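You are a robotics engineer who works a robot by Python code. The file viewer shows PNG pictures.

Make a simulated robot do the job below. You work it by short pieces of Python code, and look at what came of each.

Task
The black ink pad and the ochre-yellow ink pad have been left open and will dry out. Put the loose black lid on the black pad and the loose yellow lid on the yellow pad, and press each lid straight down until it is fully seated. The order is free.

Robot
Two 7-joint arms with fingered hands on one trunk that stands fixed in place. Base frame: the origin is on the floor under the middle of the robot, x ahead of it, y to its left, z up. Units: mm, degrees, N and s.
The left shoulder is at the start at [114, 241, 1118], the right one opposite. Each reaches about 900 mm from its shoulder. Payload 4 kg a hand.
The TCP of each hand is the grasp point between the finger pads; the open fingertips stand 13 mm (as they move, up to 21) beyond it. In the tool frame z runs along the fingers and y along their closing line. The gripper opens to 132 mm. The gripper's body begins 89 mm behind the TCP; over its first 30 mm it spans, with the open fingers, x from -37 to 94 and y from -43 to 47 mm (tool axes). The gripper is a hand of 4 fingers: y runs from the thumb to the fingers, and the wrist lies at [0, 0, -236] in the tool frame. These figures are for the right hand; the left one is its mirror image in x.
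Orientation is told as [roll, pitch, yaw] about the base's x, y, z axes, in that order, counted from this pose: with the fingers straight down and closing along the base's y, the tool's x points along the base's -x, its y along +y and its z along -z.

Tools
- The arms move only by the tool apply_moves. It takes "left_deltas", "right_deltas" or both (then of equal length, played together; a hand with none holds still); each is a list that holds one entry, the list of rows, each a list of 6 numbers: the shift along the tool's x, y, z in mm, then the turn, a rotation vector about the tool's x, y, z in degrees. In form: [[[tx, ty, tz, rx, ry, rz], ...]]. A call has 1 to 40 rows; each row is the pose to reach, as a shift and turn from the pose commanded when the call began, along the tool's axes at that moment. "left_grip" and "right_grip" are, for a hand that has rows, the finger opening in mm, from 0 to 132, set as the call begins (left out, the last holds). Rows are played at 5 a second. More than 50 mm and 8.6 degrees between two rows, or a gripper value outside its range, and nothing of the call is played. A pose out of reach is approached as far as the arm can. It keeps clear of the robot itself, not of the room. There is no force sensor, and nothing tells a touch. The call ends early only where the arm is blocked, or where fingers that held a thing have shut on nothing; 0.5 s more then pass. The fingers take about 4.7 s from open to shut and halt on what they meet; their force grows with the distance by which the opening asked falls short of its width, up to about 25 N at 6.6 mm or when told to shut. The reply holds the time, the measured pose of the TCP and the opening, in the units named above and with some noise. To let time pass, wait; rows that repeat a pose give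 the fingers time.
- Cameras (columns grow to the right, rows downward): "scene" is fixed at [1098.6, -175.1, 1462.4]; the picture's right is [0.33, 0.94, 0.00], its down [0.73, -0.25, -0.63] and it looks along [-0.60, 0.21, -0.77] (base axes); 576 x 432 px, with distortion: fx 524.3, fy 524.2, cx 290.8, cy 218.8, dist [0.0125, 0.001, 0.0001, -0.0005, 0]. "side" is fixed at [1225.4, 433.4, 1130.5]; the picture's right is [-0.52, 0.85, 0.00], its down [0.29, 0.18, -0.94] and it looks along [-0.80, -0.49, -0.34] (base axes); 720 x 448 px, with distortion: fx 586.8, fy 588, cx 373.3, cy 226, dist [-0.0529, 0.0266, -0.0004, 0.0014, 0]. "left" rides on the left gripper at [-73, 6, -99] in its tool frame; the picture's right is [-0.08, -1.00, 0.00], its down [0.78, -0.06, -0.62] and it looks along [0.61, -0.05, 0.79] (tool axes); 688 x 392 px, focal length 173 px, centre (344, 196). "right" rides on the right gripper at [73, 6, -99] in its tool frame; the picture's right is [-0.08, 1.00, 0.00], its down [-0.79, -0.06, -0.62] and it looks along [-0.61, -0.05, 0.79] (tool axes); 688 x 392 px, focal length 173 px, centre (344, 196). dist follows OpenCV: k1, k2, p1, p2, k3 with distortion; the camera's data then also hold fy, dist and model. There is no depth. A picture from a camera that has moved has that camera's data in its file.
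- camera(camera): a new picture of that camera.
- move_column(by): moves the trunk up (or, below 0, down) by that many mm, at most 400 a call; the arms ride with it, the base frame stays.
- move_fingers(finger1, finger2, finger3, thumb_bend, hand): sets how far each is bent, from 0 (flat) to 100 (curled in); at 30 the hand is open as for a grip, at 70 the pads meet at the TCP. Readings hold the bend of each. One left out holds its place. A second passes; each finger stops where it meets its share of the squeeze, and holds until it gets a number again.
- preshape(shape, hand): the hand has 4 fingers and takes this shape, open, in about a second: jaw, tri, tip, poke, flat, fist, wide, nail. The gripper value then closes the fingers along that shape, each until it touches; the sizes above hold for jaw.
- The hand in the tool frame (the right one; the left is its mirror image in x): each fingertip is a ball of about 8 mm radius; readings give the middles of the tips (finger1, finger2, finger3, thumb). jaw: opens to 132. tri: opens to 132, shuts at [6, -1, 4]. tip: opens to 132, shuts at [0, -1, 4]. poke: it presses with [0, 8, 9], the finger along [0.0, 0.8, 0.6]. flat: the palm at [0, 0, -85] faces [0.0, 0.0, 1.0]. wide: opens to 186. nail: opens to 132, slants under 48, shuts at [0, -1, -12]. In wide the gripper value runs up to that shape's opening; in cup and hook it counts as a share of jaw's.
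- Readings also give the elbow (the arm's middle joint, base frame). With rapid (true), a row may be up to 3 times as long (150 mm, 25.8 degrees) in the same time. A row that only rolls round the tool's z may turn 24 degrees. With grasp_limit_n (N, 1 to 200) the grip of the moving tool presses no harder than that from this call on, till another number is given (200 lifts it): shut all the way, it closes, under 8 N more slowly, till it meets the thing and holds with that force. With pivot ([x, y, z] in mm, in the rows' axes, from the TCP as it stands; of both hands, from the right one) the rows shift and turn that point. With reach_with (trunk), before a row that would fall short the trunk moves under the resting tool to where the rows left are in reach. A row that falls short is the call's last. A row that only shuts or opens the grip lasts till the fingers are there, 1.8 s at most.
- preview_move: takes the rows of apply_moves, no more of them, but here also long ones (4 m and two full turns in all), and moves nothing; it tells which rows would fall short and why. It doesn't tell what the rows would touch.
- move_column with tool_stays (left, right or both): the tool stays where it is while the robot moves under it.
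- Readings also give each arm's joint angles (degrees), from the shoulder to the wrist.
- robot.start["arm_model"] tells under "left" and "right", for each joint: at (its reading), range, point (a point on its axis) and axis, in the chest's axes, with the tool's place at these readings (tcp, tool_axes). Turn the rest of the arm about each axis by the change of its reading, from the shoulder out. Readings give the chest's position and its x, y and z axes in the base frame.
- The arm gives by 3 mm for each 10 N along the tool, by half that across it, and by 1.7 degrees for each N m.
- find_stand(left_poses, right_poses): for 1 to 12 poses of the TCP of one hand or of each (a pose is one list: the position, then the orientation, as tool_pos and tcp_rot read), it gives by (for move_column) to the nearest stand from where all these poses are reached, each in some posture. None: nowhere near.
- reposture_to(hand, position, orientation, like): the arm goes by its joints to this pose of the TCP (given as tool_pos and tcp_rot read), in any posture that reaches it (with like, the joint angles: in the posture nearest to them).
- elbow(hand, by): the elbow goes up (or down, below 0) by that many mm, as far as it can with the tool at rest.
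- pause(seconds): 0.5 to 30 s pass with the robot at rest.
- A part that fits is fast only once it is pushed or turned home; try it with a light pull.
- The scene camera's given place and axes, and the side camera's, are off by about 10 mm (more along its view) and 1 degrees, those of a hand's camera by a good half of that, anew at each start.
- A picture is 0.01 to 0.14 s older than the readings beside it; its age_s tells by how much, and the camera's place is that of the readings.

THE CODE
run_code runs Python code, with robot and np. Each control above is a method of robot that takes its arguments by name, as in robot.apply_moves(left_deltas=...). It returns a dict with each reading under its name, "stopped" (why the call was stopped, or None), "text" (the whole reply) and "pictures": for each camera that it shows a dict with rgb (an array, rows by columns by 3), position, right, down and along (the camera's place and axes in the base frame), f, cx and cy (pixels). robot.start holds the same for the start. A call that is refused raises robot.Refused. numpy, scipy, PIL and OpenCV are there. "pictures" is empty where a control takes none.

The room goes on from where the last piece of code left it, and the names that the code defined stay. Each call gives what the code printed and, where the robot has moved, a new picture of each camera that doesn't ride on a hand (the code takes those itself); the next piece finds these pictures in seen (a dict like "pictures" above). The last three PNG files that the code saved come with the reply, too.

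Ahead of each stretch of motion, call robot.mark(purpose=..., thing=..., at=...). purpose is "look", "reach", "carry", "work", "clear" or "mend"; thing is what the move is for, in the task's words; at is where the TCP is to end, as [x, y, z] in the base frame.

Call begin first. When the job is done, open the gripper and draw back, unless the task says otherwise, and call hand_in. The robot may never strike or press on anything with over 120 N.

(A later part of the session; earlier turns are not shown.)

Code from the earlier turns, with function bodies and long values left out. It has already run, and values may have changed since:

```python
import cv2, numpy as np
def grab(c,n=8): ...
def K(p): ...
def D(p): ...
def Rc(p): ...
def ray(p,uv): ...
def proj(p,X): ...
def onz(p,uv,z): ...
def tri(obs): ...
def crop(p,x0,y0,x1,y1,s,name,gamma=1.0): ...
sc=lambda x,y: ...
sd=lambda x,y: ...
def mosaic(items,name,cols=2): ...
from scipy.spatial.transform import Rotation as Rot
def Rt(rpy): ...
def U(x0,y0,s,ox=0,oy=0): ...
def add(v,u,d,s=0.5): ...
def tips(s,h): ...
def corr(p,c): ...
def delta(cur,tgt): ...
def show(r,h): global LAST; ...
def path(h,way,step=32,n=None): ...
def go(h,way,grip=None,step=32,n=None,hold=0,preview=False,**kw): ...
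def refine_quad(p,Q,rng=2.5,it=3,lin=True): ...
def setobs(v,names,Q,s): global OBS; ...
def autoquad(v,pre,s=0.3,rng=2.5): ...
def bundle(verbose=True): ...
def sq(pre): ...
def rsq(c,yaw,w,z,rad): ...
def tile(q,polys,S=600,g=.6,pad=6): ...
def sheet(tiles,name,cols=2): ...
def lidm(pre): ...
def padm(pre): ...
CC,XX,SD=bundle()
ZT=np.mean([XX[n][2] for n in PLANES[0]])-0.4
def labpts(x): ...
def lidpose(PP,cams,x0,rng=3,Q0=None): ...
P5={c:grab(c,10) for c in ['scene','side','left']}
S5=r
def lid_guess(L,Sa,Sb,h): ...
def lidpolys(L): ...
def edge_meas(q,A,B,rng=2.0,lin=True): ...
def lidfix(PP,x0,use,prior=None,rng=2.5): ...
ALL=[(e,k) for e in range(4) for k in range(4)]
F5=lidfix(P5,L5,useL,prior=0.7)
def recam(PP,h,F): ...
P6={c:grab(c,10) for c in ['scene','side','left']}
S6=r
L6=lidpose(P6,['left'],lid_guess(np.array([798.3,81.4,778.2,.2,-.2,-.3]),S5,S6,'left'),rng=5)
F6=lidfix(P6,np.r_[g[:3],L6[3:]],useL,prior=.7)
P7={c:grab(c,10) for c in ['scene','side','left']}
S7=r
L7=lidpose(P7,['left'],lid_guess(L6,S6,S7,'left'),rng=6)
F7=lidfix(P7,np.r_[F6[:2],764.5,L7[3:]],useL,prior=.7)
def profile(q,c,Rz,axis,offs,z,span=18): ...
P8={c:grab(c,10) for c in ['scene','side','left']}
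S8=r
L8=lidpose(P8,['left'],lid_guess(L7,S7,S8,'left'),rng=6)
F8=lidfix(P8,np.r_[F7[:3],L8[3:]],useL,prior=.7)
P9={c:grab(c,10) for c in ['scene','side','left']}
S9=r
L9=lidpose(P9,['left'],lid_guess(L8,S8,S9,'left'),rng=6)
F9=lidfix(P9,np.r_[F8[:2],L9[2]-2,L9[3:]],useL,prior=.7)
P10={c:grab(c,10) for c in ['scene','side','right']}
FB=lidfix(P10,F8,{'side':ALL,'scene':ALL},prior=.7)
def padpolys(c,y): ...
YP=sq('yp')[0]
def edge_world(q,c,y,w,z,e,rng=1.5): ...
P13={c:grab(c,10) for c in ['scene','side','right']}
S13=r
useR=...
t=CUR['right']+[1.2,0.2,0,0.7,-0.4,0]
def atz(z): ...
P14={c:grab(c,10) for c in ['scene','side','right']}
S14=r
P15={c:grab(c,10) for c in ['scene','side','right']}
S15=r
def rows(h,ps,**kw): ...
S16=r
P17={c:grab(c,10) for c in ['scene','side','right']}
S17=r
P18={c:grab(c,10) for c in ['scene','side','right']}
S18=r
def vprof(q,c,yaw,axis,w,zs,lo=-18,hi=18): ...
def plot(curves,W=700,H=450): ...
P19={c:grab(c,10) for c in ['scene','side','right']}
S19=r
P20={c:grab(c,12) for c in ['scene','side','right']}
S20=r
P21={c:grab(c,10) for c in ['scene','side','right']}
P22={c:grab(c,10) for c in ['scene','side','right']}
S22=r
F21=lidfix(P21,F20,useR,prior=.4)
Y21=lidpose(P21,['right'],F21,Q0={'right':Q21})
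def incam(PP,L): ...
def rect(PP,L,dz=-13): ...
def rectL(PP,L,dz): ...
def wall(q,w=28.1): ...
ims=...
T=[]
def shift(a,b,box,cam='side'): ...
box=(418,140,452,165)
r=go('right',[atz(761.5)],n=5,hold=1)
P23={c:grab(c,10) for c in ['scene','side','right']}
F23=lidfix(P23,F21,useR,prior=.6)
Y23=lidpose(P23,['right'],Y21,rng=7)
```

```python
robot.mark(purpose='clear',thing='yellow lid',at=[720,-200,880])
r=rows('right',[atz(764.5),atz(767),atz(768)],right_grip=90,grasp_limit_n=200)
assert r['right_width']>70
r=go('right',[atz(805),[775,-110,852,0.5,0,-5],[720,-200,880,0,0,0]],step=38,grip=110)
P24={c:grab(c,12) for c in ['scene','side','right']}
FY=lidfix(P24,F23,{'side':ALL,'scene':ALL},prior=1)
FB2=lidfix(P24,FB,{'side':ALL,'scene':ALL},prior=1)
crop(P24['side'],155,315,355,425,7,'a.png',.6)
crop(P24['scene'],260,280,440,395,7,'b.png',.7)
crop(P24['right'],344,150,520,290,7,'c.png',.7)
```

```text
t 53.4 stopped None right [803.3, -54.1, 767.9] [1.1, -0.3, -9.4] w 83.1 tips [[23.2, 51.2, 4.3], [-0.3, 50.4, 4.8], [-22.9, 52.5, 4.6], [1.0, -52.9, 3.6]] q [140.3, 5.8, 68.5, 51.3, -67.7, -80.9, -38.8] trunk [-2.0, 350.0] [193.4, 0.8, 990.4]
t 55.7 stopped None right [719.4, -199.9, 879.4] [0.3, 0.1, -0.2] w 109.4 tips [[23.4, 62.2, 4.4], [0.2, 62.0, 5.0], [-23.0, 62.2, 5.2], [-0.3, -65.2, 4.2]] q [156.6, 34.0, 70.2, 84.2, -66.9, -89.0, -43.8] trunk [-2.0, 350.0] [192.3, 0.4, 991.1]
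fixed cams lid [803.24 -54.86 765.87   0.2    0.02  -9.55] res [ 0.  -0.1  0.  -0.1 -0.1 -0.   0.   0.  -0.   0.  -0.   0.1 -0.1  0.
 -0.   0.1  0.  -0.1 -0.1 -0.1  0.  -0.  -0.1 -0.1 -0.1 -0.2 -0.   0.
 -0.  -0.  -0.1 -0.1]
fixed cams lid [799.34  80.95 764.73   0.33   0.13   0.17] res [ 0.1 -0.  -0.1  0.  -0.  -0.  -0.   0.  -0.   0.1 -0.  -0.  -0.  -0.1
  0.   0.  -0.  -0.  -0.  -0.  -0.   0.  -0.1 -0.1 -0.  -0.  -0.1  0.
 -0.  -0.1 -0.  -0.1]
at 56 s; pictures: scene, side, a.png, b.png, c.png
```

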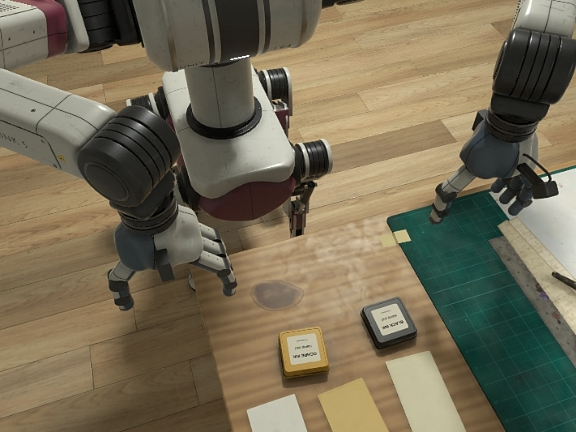

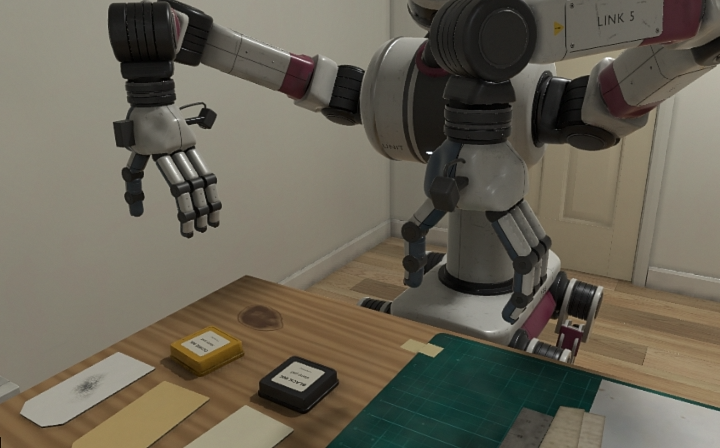

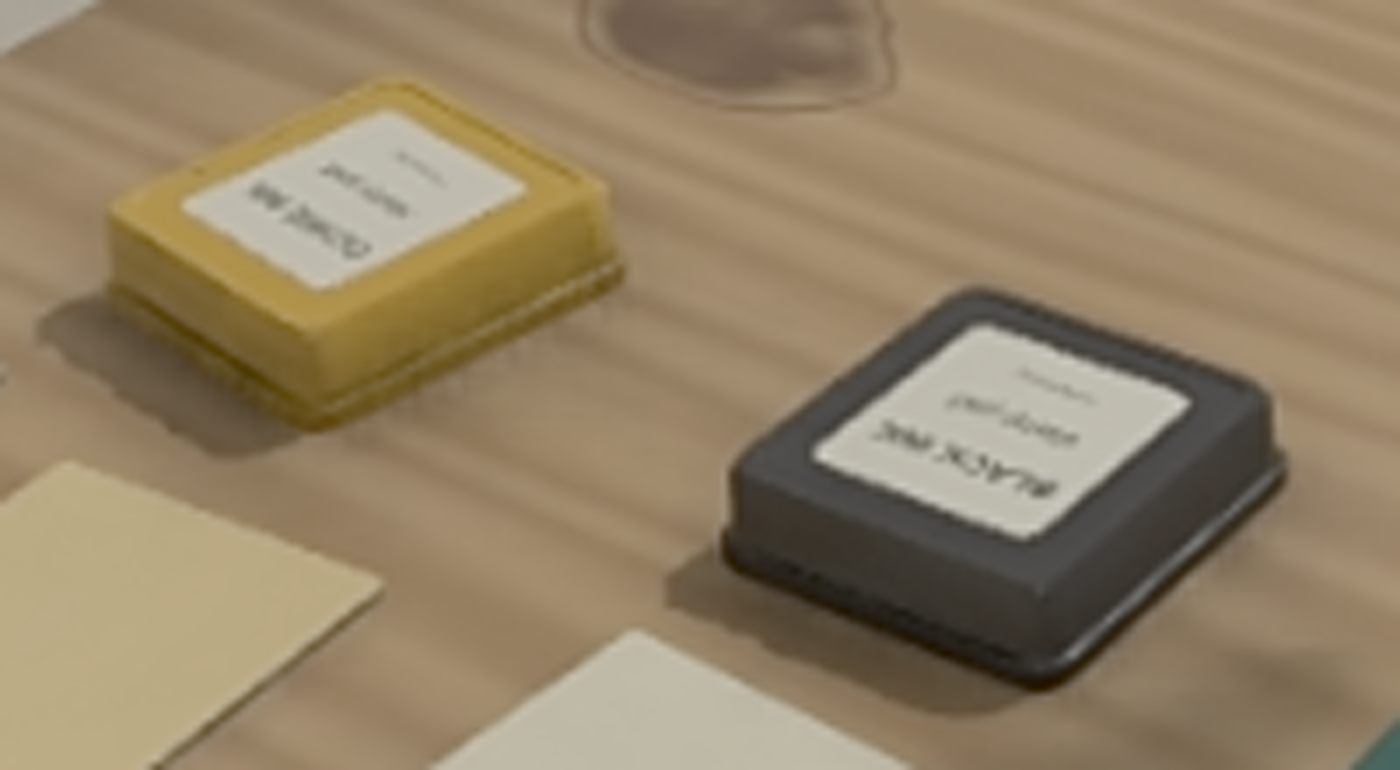

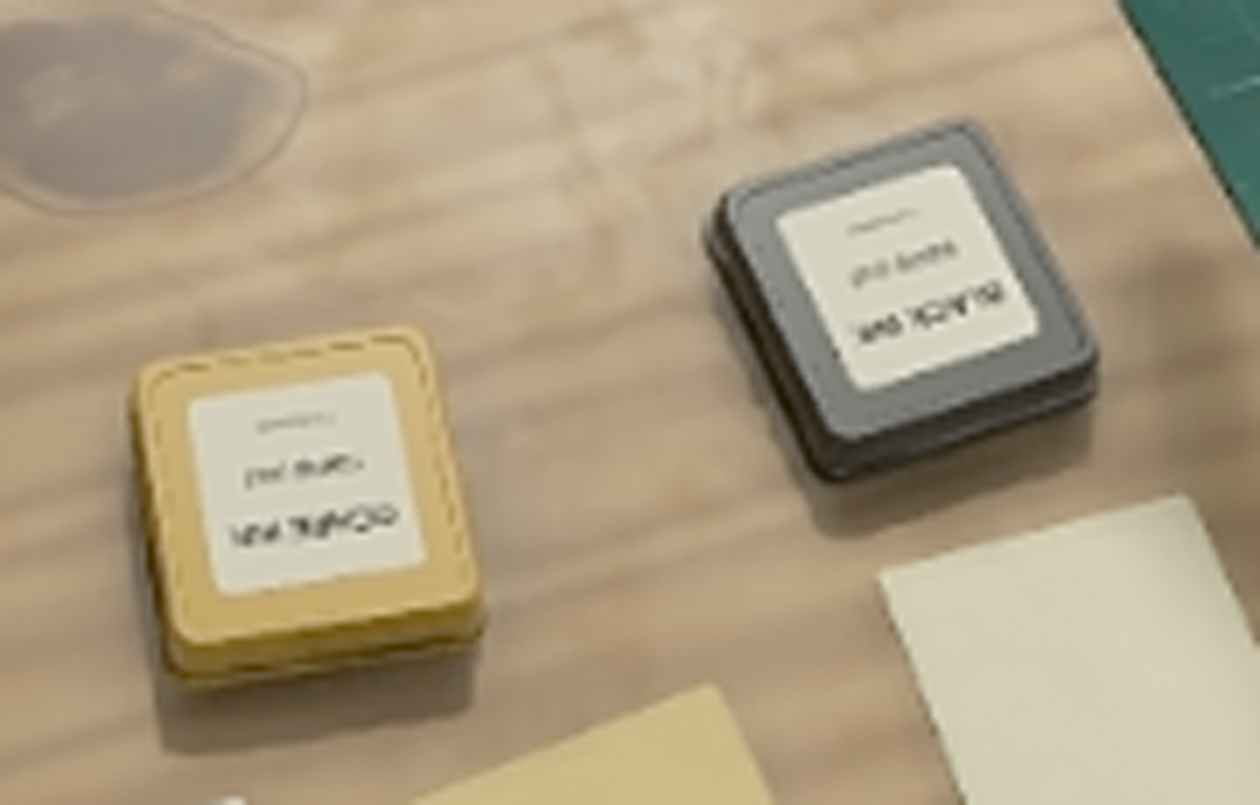

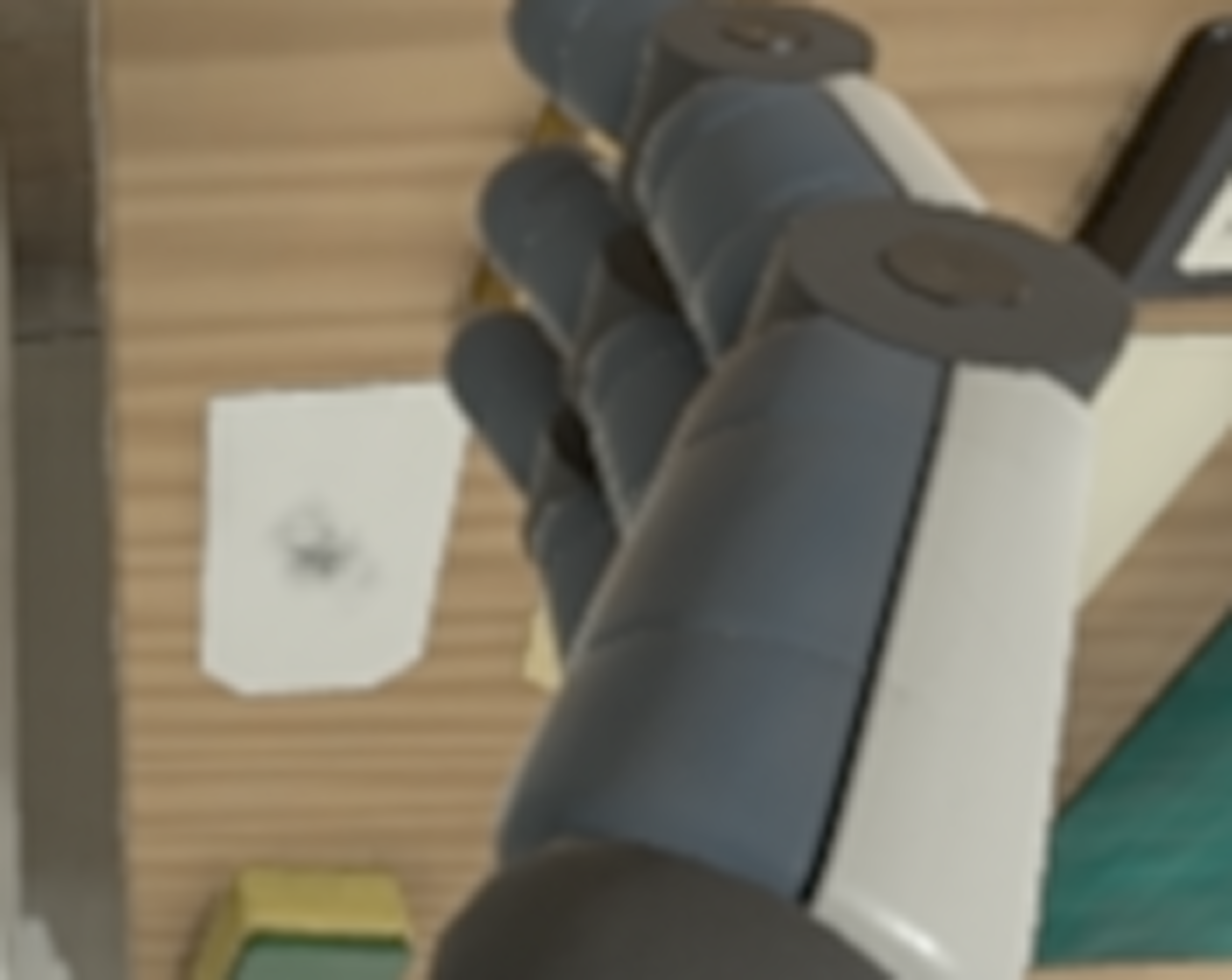

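Request:
hand_in()

```text
Handed in.
```

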